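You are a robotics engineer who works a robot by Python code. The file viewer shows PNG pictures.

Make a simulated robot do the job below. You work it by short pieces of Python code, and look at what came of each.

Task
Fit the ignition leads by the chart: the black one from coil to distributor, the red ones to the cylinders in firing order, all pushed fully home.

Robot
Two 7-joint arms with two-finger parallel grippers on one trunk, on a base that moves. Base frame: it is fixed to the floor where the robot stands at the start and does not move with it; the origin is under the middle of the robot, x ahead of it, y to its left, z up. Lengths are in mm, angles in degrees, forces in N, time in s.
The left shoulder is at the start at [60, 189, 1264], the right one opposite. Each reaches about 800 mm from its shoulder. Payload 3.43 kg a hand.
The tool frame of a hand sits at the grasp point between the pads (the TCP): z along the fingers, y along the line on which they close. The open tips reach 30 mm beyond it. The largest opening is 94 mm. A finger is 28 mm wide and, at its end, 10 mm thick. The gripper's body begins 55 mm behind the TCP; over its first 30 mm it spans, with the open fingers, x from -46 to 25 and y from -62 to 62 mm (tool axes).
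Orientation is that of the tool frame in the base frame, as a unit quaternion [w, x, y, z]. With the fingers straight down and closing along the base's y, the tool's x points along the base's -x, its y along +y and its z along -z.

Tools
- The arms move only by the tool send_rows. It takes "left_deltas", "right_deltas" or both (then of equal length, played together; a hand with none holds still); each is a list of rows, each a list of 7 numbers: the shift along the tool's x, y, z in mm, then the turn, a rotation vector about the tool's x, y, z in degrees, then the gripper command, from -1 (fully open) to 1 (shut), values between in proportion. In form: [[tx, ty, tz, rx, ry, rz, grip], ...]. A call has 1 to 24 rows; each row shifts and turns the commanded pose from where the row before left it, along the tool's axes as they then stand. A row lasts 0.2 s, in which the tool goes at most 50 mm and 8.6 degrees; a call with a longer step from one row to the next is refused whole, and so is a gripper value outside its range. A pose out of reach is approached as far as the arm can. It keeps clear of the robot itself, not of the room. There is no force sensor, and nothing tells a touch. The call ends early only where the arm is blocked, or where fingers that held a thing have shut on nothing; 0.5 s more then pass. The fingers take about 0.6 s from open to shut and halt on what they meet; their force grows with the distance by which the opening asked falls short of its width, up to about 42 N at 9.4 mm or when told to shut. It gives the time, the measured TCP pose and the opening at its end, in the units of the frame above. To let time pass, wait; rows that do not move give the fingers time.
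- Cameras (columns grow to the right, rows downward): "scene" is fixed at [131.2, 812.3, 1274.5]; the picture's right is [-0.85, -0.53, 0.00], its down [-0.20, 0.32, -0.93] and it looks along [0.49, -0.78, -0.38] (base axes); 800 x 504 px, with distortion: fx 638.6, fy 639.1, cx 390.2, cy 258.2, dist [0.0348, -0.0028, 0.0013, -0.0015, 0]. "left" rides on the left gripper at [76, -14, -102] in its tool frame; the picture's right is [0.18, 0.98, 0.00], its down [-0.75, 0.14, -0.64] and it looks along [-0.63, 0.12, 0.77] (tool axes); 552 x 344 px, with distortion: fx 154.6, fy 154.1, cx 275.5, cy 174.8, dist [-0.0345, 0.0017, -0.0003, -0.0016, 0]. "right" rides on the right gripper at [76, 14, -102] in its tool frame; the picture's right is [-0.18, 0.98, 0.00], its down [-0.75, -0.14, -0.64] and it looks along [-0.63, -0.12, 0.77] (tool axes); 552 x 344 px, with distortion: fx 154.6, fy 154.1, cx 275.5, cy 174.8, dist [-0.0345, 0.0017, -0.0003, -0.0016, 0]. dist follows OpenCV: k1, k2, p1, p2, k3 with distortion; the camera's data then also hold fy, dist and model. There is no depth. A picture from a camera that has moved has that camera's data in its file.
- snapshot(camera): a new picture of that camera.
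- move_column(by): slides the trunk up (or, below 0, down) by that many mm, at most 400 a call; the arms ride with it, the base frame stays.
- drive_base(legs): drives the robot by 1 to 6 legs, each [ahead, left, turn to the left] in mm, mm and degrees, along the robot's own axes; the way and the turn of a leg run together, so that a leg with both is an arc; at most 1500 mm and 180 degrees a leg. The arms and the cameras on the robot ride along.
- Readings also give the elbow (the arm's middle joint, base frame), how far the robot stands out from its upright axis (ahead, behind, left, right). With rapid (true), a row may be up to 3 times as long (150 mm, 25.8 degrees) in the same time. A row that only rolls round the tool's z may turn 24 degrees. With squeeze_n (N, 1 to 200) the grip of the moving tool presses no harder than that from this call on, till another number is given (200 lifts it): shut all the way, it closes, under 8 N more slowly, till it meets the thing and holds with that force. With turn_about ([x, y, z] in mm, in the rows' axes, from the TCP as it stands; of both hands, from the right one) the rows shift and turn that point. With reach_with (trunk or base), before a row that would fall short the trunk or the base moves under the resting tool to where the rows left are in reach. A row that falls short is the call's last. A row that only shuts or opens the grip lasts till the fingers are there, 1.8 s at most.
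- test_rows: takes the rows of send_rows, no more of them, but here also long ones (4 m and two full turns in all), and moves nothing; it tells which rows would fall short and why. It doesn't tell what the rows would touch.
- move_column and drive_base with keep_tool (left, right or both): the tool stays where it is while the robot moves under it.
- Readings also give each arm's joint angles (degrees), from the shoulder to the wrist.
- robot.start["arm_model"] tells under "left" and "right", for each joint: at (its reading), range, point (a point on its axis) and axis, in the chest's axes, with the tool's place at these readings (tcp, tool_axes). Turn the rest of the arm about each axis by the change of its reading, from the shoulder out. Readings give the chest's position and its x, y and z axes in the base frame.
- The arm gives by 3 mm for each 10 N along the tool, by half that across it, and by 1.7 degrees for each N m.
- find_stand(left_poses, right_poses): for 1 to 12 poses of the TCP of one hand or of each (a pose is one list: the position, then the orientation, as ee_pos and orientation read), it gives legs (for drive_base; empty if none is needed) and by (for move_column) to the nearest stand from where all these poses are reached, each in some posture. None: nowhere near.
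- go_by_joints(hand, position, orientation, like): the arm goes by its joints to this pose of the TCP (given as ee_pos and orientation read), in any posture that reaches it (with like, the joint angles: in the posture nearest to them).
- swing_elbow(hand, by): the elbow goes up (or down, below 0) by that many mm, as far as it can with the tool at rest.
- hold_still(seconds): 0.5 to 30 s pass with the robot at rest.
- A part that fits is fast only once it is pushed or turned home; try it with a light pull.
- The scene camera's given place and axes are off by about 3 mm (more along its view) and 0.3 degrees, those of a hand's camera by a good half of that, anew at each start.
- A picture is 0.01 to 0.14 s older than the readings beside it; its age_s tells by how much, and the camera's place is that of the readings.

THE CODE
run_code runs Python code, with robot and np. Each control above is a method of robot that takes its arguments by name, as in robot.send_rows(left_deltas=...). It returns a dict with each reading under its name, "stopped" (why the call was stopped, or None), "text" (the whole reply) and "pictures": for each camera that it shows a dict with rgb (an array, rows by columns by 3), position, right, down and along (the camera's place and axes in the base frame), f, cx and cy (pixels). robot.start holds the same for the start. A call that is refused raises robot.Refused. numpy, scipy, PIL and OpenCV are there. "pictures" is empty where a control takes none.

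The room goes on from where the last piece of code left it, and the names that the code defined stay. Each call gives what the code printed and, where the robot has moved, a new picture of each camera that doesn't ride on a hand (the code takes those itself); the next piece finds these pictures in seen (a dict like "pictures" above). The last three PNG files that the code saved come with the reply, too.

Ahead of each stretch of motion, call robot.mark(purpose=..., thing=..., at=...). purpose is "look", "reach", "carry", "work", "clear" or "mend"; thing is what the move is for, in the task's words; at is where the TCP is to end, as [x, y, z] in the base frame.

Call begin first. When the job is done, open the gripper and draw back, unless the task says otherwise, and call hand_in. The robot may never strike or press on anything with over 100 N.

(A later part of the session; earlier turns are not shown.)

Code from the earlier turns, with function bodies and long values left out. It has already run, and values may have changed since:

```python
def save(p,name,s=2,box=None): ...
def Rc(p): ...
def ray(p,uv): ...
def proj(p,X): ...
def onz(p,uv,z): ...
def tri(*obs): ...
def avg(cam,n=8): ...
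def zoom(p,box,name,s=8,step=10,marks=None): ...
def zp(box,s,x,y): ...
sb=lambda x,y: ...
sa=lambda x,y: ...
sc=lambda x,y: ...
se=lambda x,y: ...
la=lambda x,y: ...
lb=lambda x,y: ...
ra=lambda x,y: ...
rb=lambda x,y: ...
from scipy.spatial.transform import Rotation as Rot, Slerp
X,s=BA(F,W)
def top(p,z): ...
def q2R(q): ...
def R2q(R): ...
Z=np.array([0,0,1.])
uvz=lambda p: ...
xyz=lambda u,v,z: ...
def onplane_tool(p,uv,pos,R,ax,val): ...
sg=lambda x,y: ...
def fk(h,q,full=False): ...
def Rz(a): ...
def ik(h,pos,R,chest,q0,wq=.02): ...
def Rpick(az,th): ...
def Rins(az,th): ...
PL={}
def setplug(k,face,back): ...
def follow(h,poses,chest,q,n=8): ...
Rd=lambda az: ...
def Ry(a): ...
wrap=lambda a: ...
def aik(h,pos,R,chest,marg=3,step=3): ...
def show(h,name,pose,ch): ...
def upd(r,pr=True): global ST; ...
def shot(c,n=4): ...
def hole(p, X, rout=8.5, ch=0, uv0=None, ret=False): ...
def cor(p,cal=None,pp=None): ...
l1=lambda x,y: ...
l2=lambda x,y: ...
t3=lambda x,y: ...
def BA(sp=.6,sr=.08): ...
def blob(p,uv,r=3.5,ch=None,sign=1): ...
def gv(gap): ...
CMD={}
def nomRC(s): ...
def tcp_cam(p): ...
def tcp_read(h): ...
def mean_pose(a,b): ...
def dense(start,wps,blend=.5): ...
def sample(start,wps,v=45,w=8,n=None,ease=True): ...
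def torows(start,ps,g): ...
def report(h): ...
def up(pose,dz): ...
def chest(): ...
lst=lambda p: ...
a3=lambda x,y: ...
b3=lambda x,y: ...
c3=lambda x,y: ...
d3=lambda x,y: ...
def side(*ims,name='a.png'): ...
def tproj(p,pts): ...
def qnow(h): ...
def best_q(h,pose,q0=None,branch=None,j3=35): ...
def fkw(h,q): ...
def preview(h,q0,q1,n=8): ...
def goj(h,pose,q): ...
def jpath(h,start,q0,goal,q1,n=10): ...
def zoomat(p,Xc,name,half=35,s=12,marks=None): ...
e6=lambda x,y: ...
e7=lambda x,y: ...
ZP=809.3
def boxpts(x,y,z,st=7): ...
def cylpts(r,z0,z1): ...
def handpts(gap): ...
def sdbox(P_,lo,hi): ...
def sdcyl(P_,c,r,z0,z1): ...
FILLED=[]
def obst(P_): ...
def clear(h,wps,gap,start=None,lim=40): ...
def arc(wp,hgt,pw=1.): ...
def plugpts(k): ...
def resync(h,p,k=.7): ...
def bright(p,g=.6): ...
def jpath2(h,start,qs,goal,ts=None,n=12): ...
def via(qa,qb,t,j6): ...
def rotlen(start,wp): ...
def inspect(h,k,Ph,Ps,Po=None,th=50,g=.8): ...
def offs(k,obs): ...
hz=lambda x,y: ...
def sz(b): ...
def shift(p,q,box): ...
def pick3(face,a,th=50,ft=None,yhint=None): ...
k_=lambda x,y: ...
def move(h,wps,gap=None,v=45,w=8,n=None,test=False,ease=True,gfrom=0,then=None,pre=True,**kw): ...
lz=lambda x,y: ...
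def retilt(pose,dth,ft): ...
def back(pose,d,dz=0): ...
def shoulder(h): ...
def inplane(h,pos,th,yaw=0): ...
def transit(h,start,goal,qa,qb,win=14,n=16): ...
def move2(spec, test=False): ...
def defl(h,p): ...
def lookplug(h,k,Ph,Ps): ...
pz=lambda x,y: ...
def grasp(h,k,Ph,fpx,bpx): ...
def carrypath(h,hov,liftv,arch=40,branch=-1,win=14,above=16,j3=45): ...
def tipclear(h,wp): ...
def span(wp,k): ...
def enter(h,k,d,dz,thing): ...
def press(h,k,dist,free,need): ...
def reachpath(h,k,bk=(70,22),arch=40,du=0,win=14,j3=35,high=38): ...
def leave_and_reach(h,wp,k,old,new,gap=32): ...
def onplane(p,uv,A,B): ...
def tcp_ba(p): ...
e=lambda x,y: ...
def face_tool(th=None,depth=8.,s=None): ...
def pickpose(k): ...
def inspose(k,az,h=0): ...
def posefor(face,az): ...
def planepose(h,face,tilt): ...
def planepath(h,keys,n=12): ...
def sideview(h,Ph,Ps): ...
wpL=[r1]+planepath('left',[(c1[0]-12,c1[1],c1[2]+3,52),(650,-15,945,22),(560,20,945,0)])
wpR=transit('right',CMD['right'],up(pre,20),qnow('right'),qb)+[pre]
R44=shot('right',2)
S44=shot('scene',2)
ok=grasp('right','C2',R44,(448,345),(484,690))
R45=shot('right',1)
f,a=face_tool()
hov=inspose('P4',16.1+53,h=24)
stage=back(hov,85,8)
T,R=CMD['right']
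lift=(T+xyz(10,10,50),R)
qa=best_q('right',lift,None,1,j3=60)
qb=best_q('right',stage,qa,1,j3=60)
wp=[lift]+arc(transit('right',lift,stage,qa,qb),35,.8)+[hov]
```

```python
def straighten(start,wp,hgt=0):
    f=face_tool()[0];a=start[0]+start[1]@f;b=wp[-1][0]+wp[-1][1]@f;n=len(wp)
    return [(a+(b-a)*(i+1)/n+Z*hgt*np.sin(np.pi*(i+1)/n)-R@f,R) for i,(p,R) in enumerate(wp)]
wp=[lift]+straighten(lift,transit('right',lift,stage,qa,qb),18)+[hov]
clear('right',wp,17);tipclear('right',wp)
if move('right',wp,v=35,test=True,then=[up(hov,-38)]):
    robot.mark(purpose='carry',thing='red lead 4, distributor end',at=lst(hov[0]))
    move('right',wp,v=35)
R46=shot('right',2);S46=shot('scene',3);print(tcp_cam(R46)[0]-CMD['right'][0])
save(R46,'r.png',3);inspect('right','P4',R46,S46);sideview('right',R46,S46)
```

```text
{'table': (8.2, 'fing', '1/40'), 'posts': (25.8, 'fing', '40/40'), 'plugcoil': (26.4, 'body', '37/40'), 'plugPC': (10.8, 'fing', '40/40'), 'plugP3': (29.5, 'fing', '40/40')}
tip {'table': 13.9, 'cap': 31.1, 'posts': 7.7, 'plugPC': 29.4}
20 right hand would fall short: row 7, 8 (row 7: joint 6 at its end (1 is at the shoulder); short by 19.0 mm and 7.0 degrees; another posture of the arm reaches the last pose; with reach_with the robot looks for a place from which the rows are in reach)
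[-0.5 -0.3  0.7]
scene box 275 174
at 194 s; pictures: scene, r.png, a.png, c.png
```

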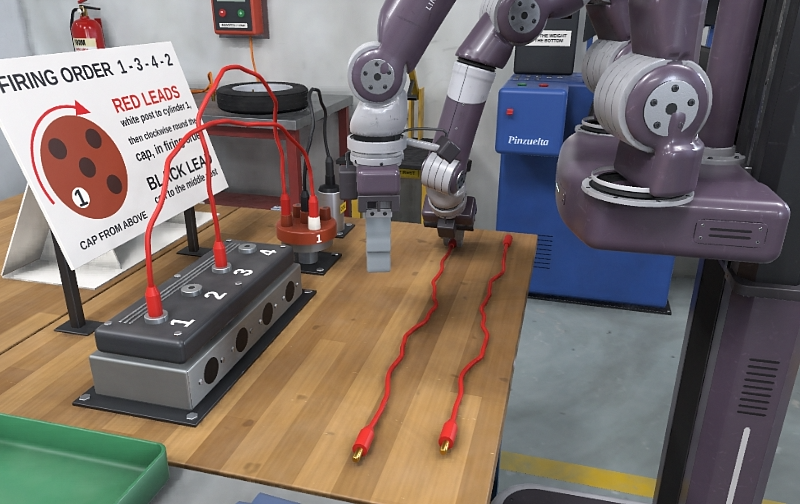

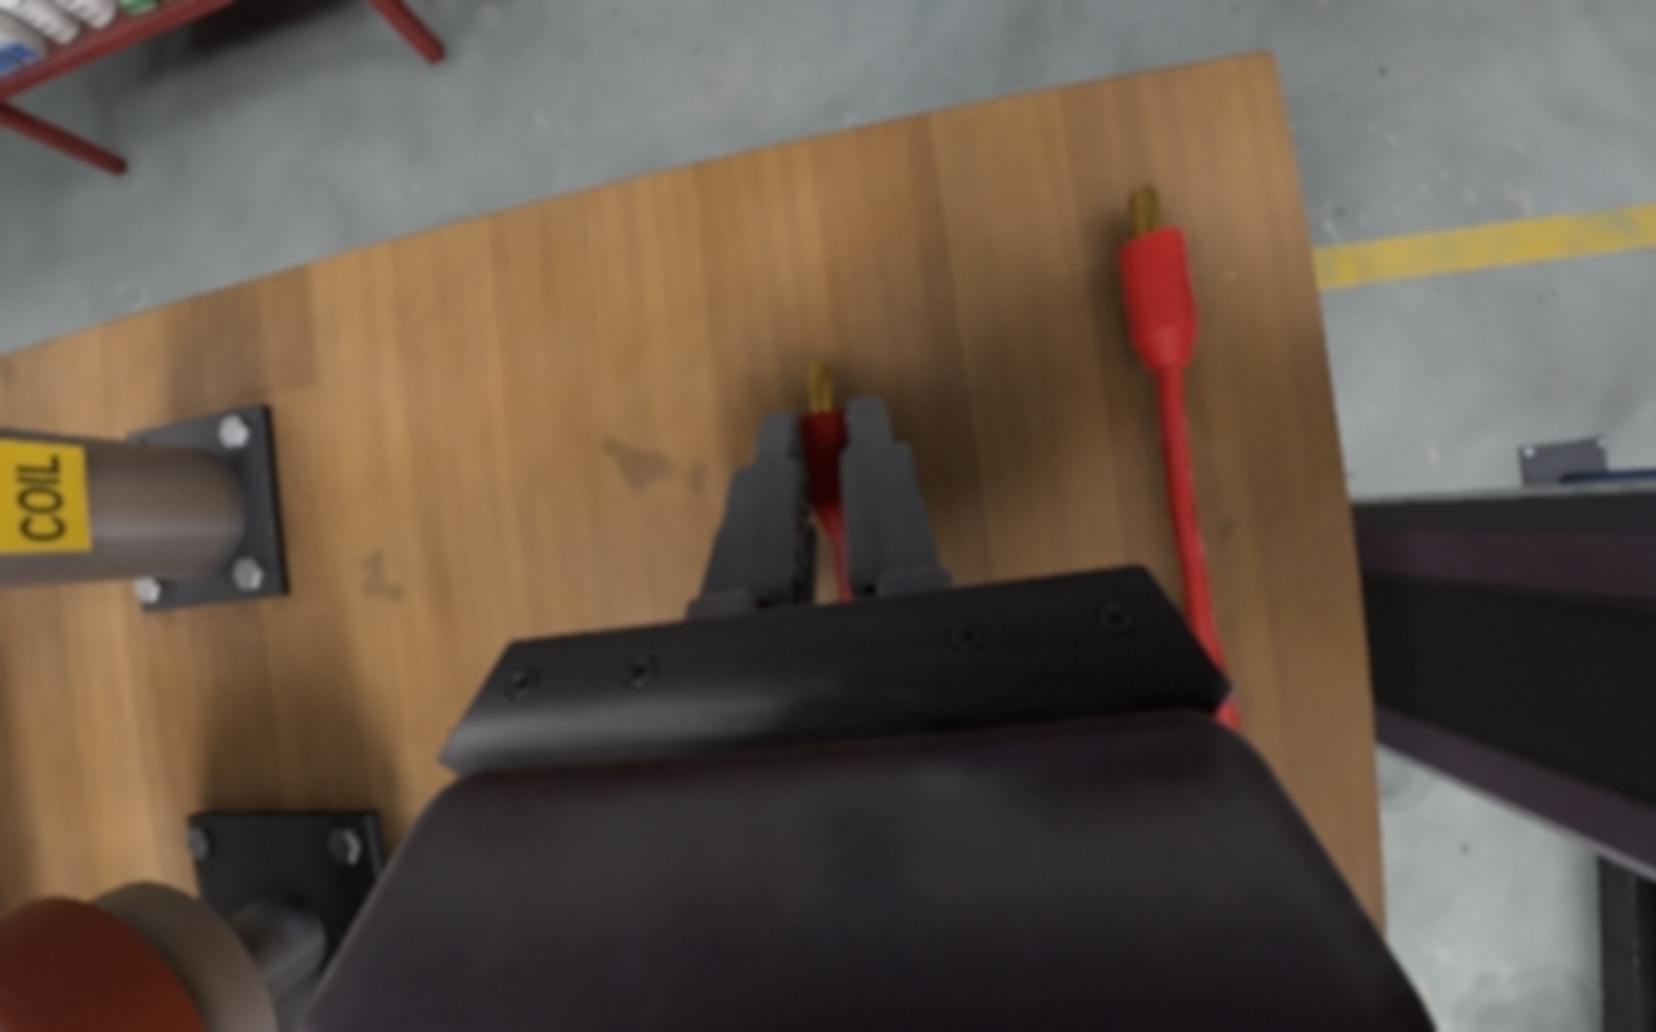

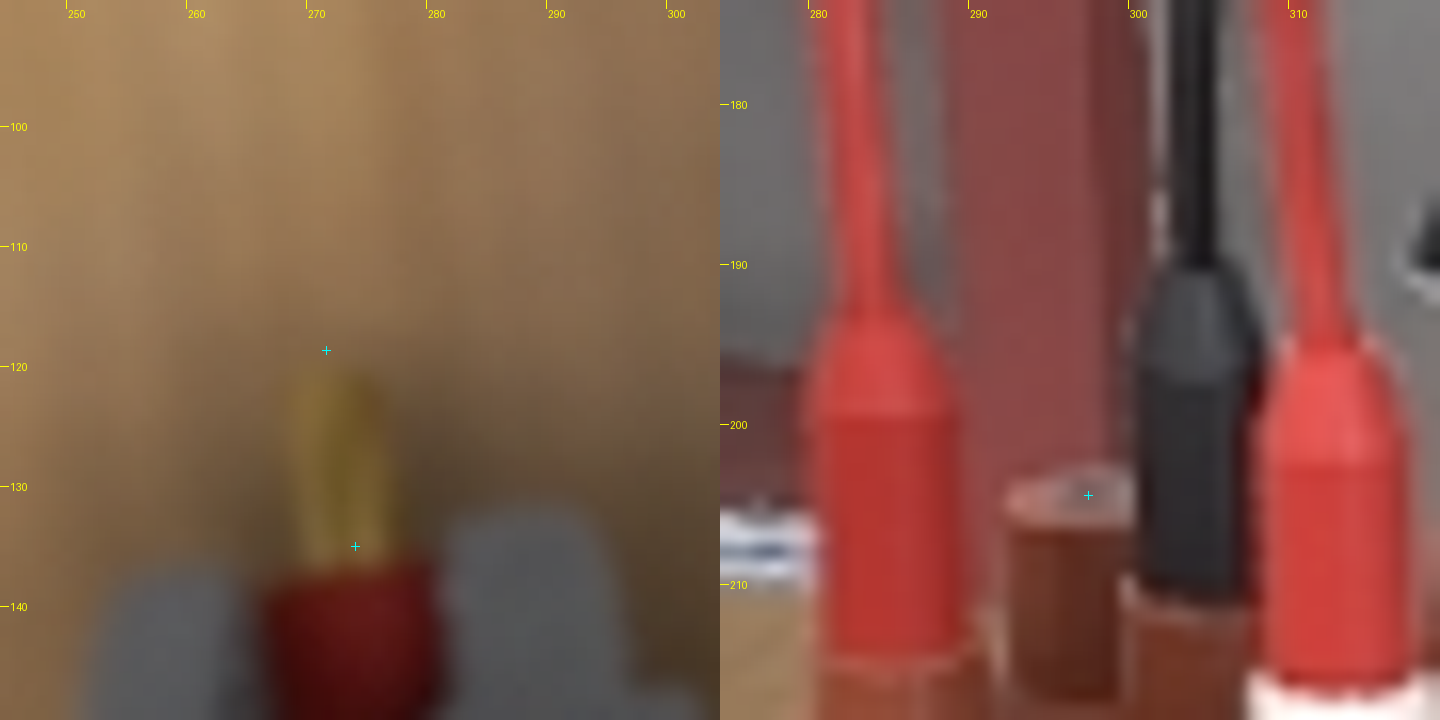

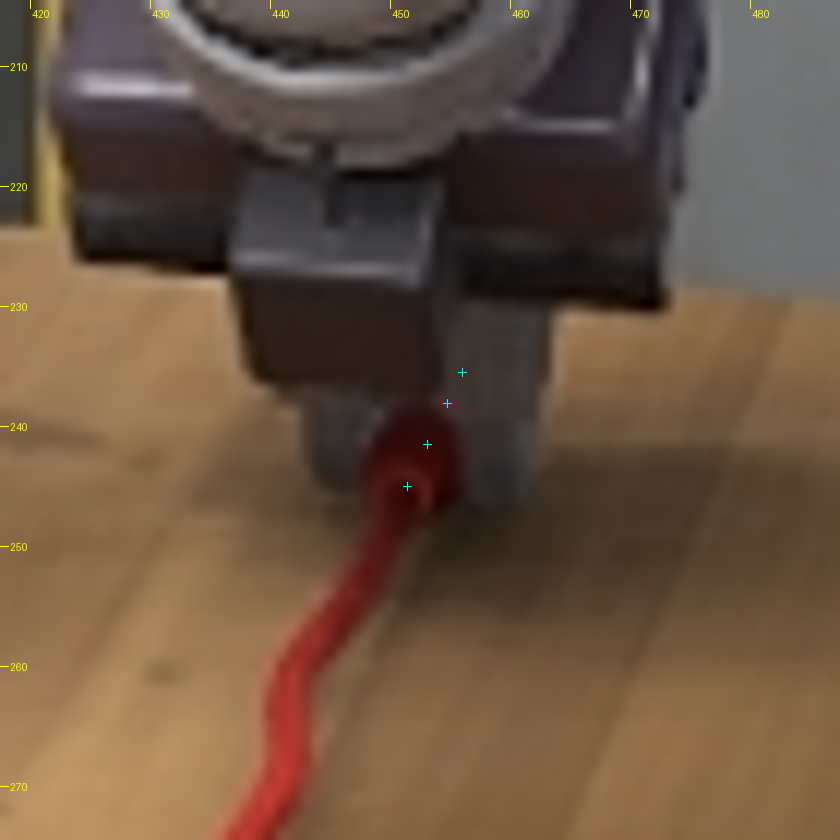

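```python
def slerped(a,b,n=12):
    sl=Slerp([0,1],Rot.from_matrix([a[1],b[1]]));return [(a[0]+(b[0]-a[0])*t,sl(t).as_matrix()) for t in np.linspace(0,1,n+1)[1:]]
wp=[lift]+straighten(lift,slerped(lift,stage),18)+[hov]
clear('right',wp,17);tipclear('right',wp);print(rotlen(CMD['right'],wp))
if move('right',wp,v=35,test=True,then=[up(hov,-38)]):
    robot.mark(purpose='carry',thing='red lead 4, distributor end',at=lst(hov[0]))
    move('right',wp,v=35)
    R46=shot('right',2);S46=shot('scene',3);print(tcp_cam(R46)[0]-CMD['right'][0])
    save(R46,'r.png',3);inspect('right','P4',R46,S46);sideview('right',R46,S46)
```

```text
{'table': (8.2, 'fing', '1/35'), 'posts': (25.8, 'fing', '35/35'), 'plugcoil': (24.7, 'body', '31/35'), 'plugPC': (10.8, 'fing', '35/35'), 'plugP3': (29.5, 'fing', '35/35')}
tip {'table': 13.9, 'cap': 31.1, 'posts': 7.7, 'plugPC': 29.4}
96
17 every row is in reach
right t 198.4 pos [881.5 -98.3 960.1] err [ 0.2 -1.1  0. ] rot [ 0.2 -0.1  0.3] gap 15.1 q [3.2, 26.2, 66.0, 42.9, 78.0, 39.4, -115.8] chest 1159.1
[-0.1 -1.6  0.4]
scene box 275 174
at 199 s; pictures: scene, r.png, a.png, c.png
```

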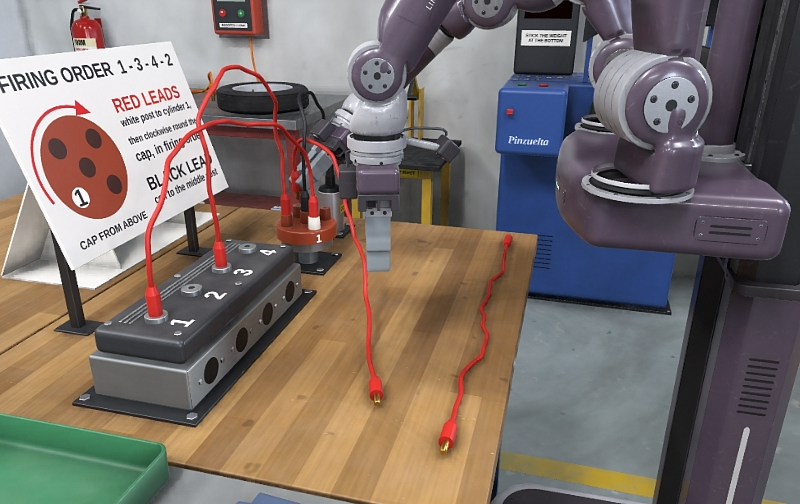

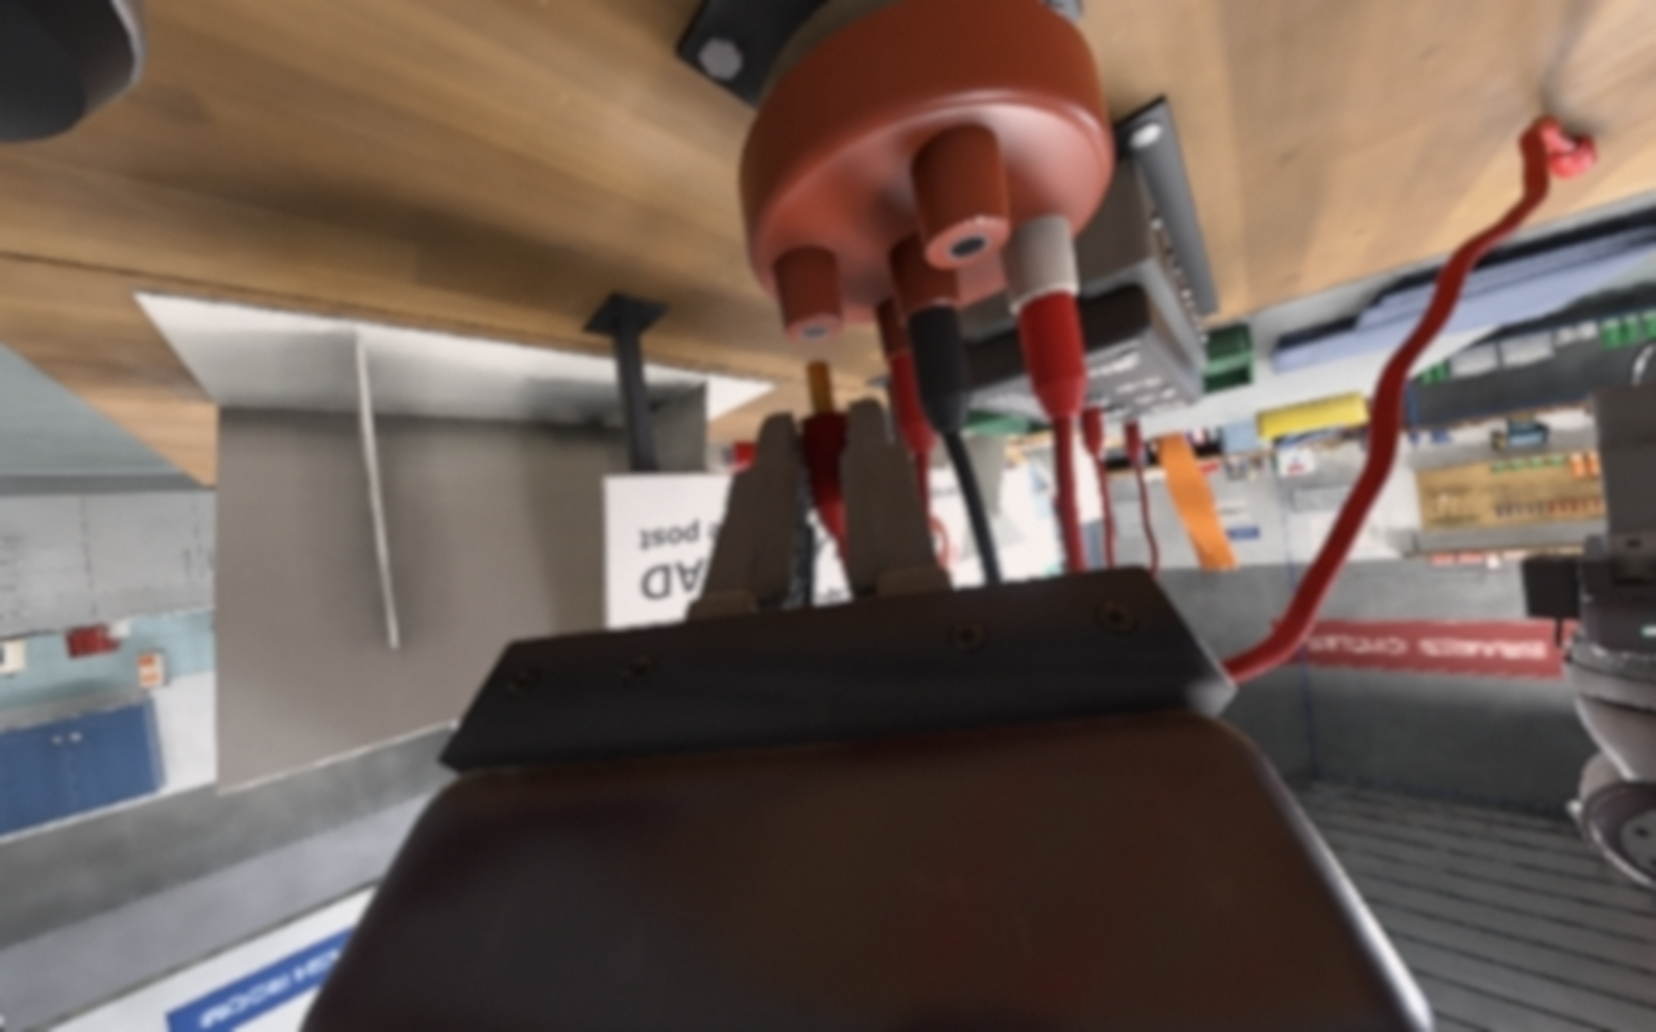

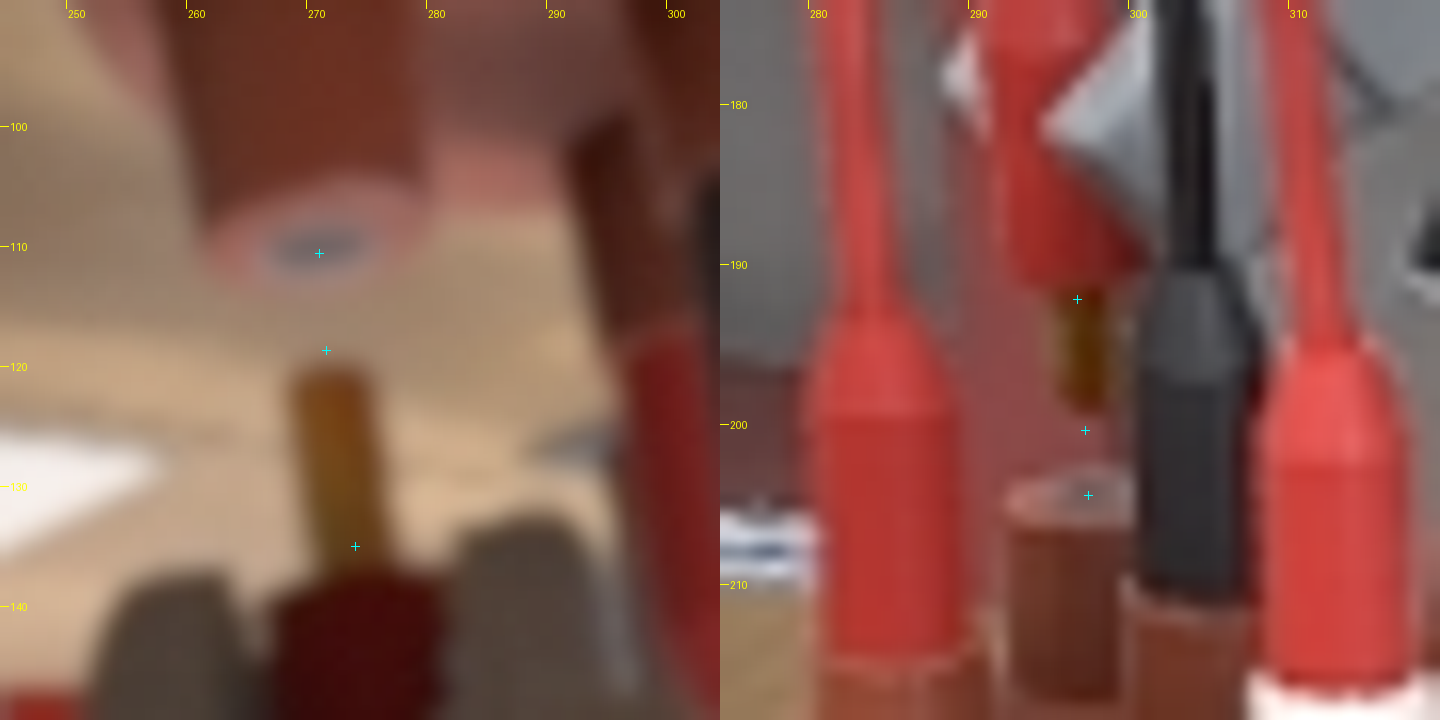

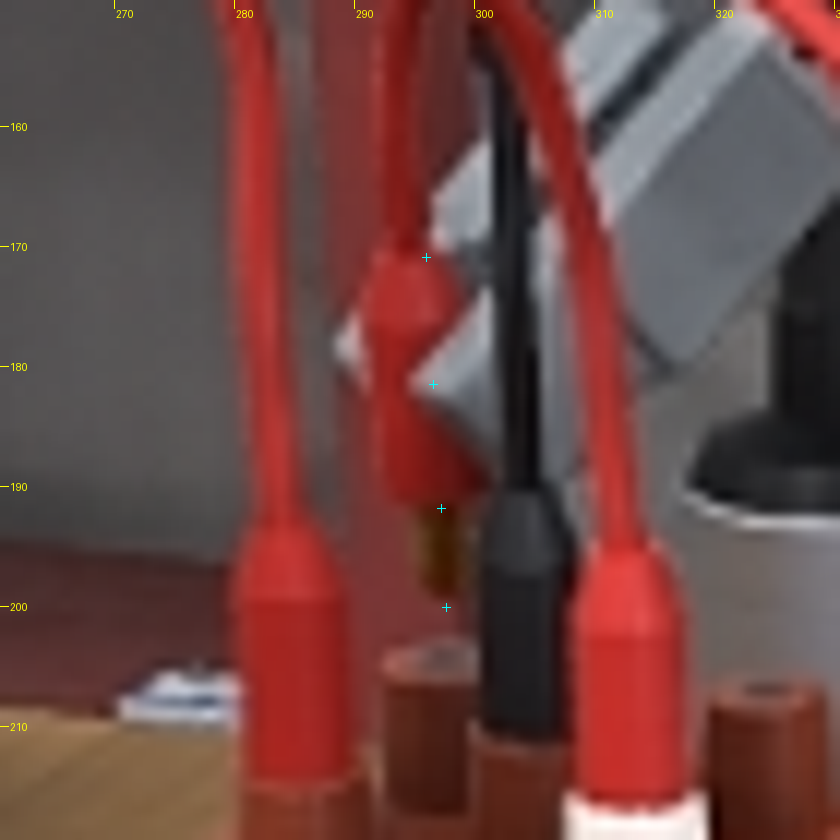

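```python
s_=sz((275,174))
d=offs('P4',[(R46,hz(333,405),hz(314,249)),(S46,s_(1082,370),s_(1088,495))])
free=defl('right',R46);f,a=face_tool()
T,R=retilt(CMD['right'],2.5,f+14*a);T=T+d;print(np.degrees(np.arccos(-R[2,2])))
robot.mark(purpose='work',thing='red lead 4 into its distributor post',at=lst(T-27*Z))
move('right',[(T-3*Z,R),(T-7*Z,R),(T-16.5*Z,R)],v=5,w=2,pre=False)
R47=shot('right',2);S47=shot('scene',1);print(defl('right',R47)-free)
inspect('right','P4',R47,S47)
```

```text
lateral [0.32, 0.15] shift [-0.16, 0.41]
52.49999999999997
right t 200.2 pos [880.4 -98.4 943.8] err [-0.1  0.2  1.3] rot [ 0.3 -0.3  0.2] gap 15.1 q [3.8, 28.3, 69.6, 39.2, 83.9, 40.8, -122.1] chest 1159.1
0.7801350636779034
scene box 275 174
at 200 s; pictures: scene, a.png
```

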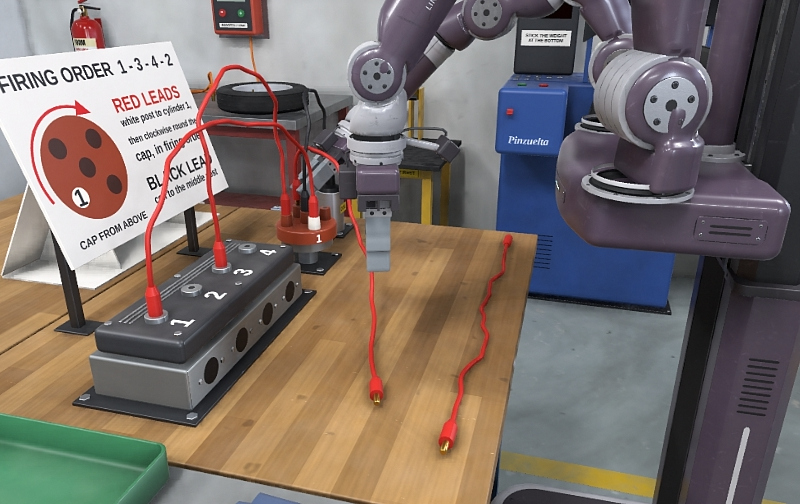

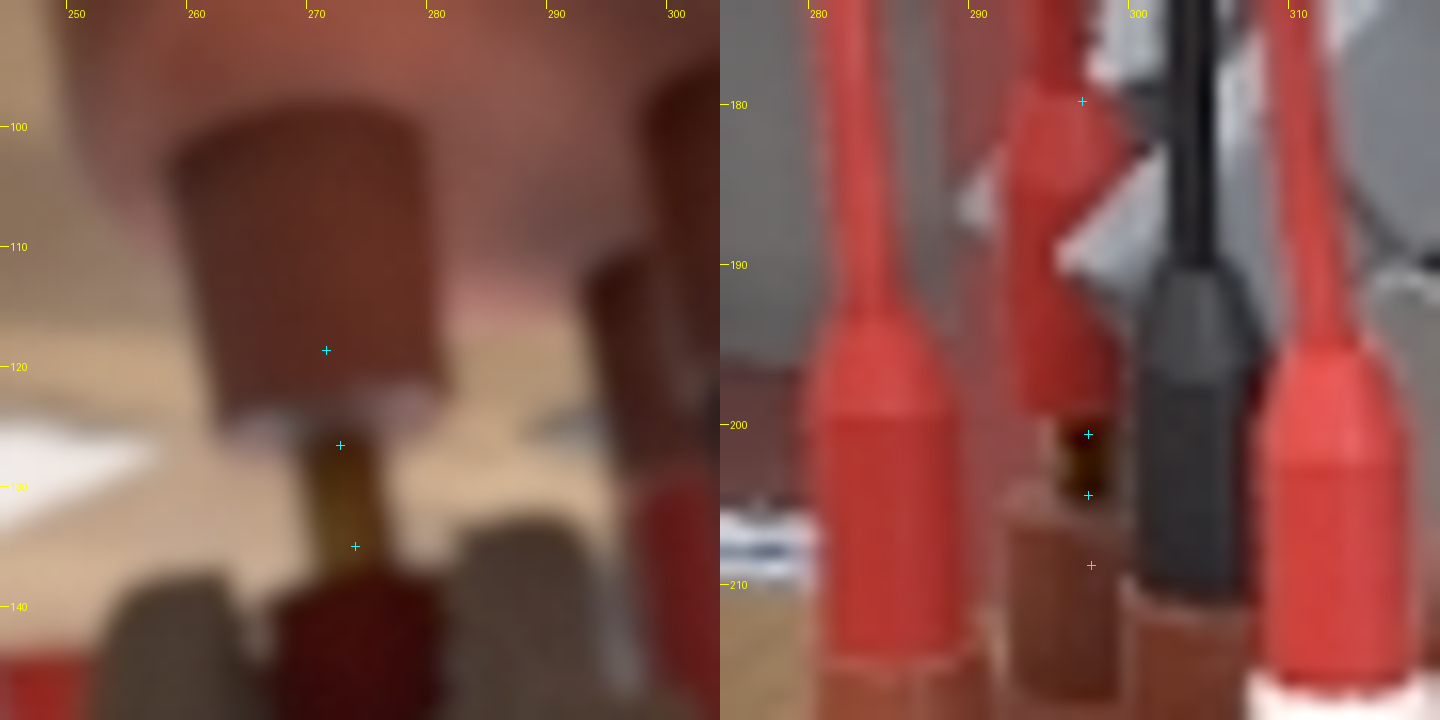

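```python
Ra,Rb,S48=press('right','P4',21.8,free,10.7)
```

```text
right t 201.8 pos [880.7 -99.4 928.7] err [-0.  -1.5  8. ] rot [ 0.3 -1.3 -0. ] gap 15.0 q [4.0, 31.5, 70.0, 36.5, 85.7, 41.1, -124.2] chest 1159.1
give 8.1 travel 14.5
right t 202.7 pos [880.9 -99.1 929.2] err [ 0.4 -0.5 -1.7] rot [ 0.2 -0.2  0.1] gap 15.1 q [3.8, 30.3, 70.0, 37.6, 84.6, 40.5, -123.2] chest 1158.8
pull -1.9 (0.0, 0.0, 0.997)
scene box 275 174
at 203 s; pictures: scene, b.png, a.png
```

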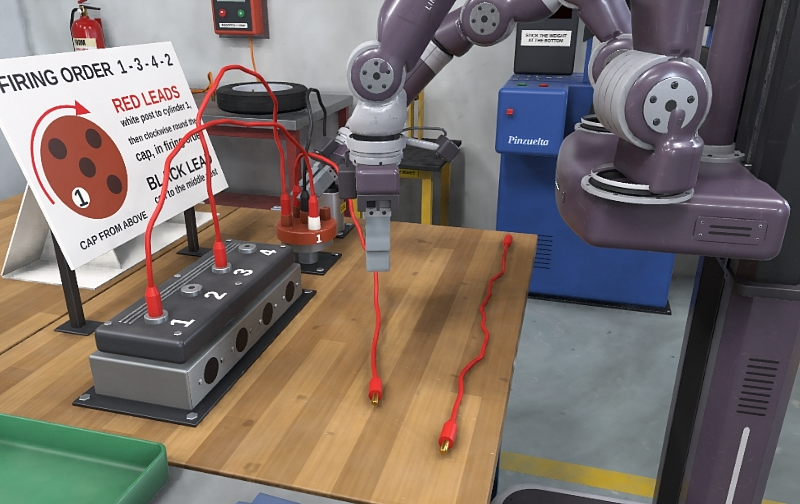

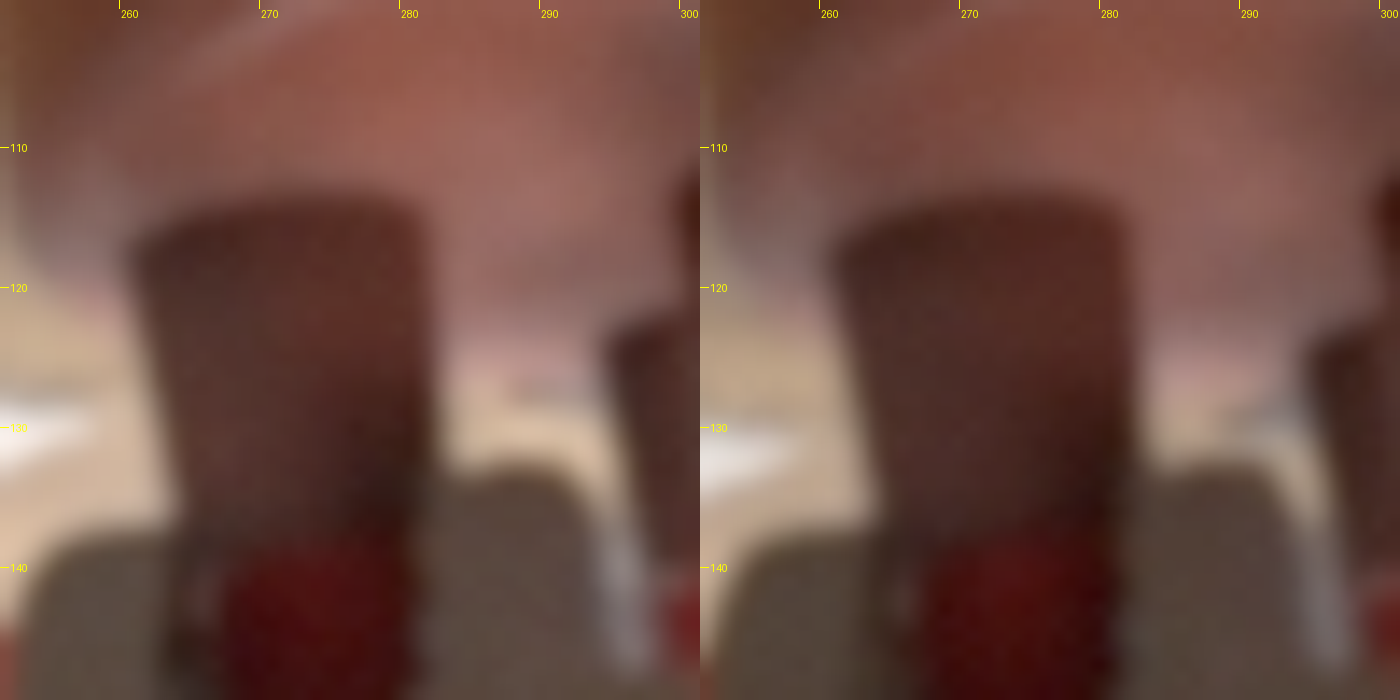

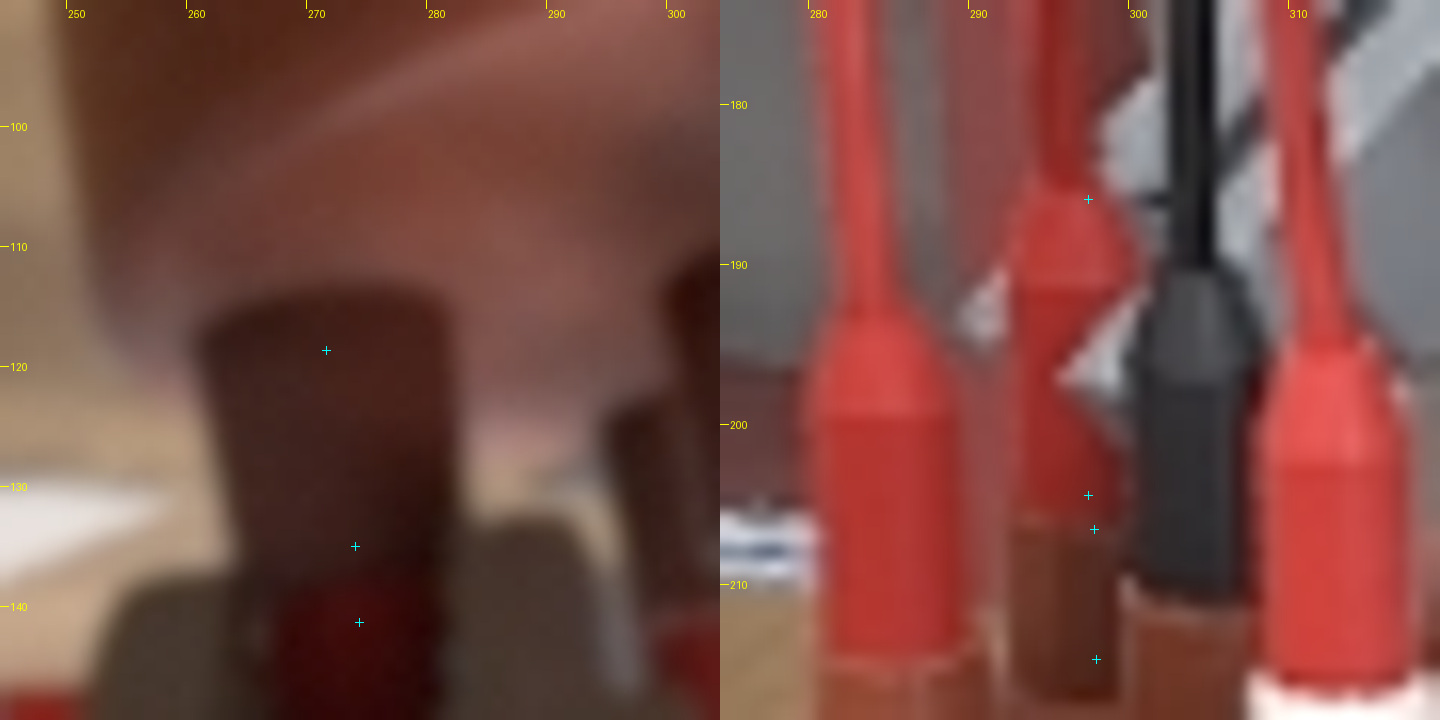

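```python
FILLED.append('P4');L48=shot('left',1);zoom(S48,(345,355,405,420),'a.png',12);save(L48,'l.png',3)
```

```text
at 203 s; pictures: a.png, l.png
```

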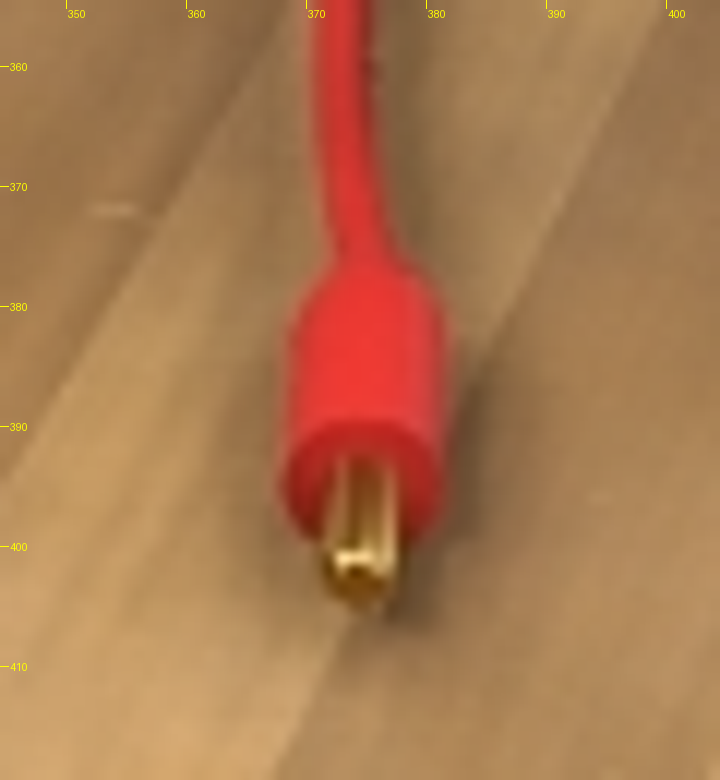

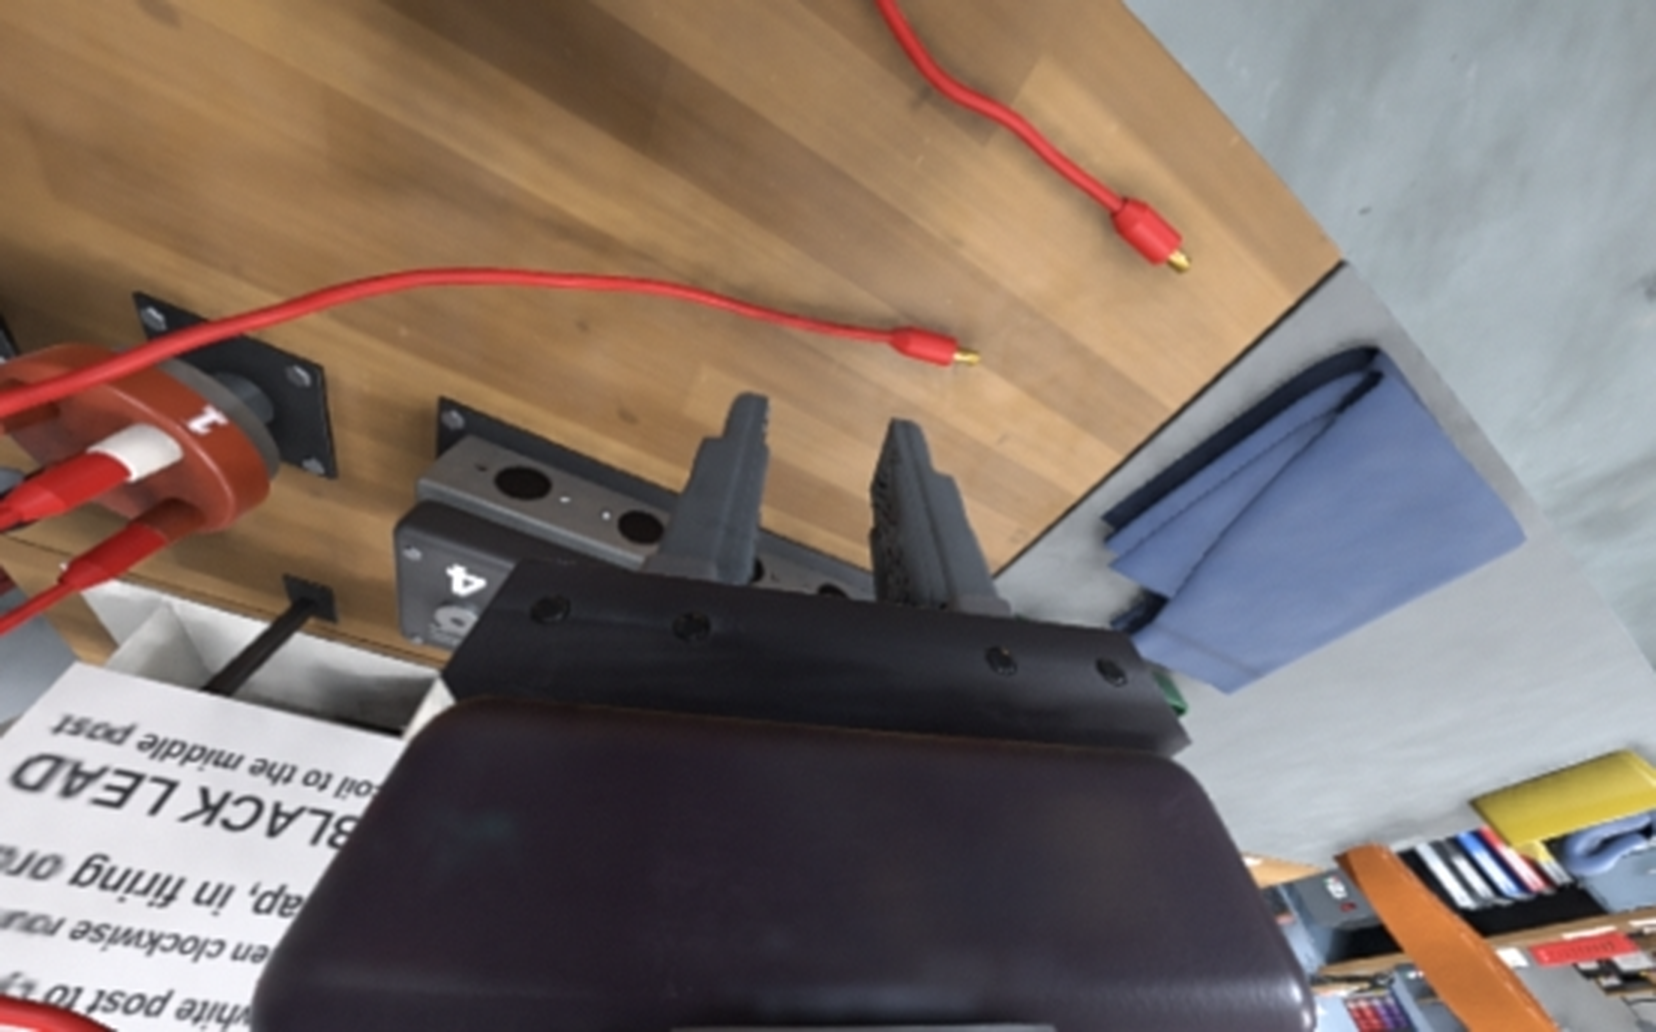

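```python
Sc=cor(S48);e=lambda x,y:zp((345,355),12,x,y);pc=cor(L48)
print([tri((Sc,e(*a_)),(pc,t3(*b_))) for a_,b_ in[((362,585),(979,358)),((362,487),(952,352)),((364,265),(891,337))]])
setplug('C1',onz(Sc,e(362,487),ZP),onz(Sc,e(364,265),ZP));print(PL['C1'],uvz(PL['C1'][0]))
pc=cor(R44);setplug('D2',onz(pc,t3(1104,291),ZP),onz(pc,t3(1116,397),ZP));print(PL['D2'],X['D2t'])
resync('left',L48,.7)
pre=up(pickpose('C1'),38);qb=best_q('left',up(pre,20),None,1,j3=45);print(qb)
wpL=straighten(CMD['left'],slerped(CMD['left'],up(pre,20)))+[pre]
r1=back(CMD['right'],80,18);preR=up(pickpose('D2'),38);show('right','D2',pickpose('D2'),chest())
wpR=[r1]+straighten(r1,slerped(r1,up(preR,25)),10)+[preR]
clear('left',wpL,36);clear('right',wpR,26)
move('right',wpR,gap=36,test=True,then=[pickpose('D2')]);move('left',wpL,test=True,then=[pickpose('C1')])
```

```text
[(array([494.2, 264.6, 810. ]), [0.1, 0.1]), (array([503.8, 250.1, 809.9]), [0.1, 0.1]), (array([524.5, 217.5, 811.7]), [0.2, 0.2])]
(array([504.2, 249.4, 809.3]), np.float64(122.91175618728825)) [553.6  99.7 809.3]
(array([ 575.7, -362.8,  809.3]), np.float64(-73.33558545389576)) [ 580.1 -376.3  809.4]
[  1.5  30.   44.9  92.6 -63.8  44.2 -17.4]
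right D2 1 7 [-31.   7.  91.  83. -59.  39.   2.] [-31.  38.  50. 111. -82.  33.  30.]
right D2 -1 4 [ -31.   22.   72.   96.  110.  -36. -165.] [ -31.   38.   50.  111.   98.  -33. -150.]
{'table': (38.3, 'fing', '27/27')}
{'table': (38.3, 'fing', '33/33'), 'cap': (22.4, 'fing', '1/33'), 'posts': (7.6, 'fing', '1/33'), 'coil': (32.5, 'body', '3/33'), 'plugcoil': (18.1, 'body', '4/33'), 'plugPC': (8.0, 'fing', '1/33'), 'plugP3': (35.9, 'fing', '1/33'), 'plugP4': (3.6, 'fing', '1/33')}
16 every row is in reach
14 every row is in reach
at 203 s; pictures: scene
```

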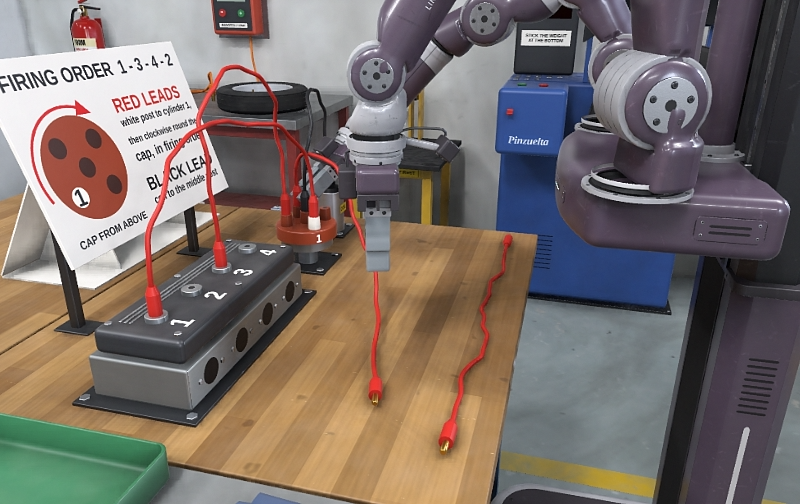

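```python
import inspect as _i
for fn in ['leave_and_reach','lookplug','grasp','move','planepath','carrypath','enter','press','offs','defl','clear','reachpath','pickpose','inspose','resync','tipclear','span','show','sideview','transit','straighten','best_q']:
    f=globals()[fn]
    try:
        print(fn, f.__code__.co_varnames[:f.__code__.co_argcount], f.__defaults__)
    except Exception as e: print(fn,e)
print(PL)
print(CMD)
print(len(wpR),len(wpL))
Ps=shot('scene',1)
print(type(Ps), Ps.keys())
from PIL import Image
Image.fromarray(np.asarray(Ps['rgb']).astype(np.uint8)).resize((1600,1008),Image.LANCZOS).save('s.png')
```

```text
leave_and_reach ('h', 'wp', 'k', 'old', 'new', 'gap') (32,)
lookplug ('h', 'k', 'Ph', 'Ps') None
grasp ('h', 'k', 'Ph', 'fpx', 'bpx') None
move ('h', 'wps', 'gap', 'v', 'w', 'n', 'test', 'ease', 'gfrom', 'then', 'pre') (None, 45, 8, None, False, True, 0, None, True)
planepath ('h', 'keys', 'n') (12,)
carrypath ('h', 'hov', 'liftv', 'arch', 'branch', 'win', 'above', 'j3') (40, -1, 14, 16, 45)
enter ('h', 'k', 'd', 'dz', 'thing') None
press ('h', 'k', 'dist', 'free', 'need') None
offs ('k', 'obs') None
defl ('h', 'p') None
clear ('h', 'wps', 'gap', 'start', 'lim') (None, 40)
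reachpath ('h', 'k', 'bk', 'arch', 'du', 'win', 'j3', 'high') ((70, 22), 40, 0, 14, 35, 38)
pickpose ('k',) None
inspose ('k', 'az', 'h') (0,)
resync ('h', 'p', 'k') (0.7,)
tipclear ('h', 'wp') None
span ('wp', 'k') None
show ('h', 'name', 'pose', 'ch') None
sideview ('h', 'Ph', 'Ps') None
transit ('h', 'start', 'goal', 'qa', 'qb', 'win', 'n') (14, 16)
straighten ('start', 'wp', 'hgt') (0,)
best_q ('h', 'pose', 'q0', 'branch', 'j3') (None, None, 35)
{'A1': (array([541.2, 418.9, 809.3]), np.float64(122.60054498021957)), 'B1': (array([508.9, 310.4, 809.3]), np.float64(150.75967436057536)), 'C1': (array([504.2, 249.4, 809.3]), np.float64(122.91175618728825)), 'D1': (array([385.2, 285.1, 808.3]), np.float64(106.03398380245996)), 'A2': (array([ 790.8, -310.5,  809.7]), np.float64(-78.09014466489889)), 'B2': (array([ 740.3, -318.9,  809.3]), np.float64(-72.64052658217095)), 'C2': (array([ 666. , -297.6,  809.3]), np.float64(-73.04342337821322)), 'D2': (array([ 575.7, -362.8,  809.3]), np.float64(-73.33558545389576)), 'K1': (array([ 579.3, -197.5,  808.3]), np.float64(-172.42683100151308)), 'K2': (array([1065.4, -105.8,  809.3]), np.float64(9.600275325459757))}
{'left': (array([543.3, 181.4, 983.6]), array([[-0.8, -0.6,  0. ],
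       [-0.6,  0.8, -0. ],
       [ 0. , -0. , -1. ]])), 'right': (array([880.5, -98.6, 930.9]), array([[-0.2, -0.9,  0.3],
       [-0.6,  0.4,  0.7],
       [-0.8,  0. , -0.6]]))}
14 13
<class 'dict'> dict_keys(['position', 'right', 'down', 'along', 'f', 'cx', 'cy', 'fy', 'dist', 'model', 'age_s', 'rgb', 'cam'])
at 203 s; pictures: s.png
```

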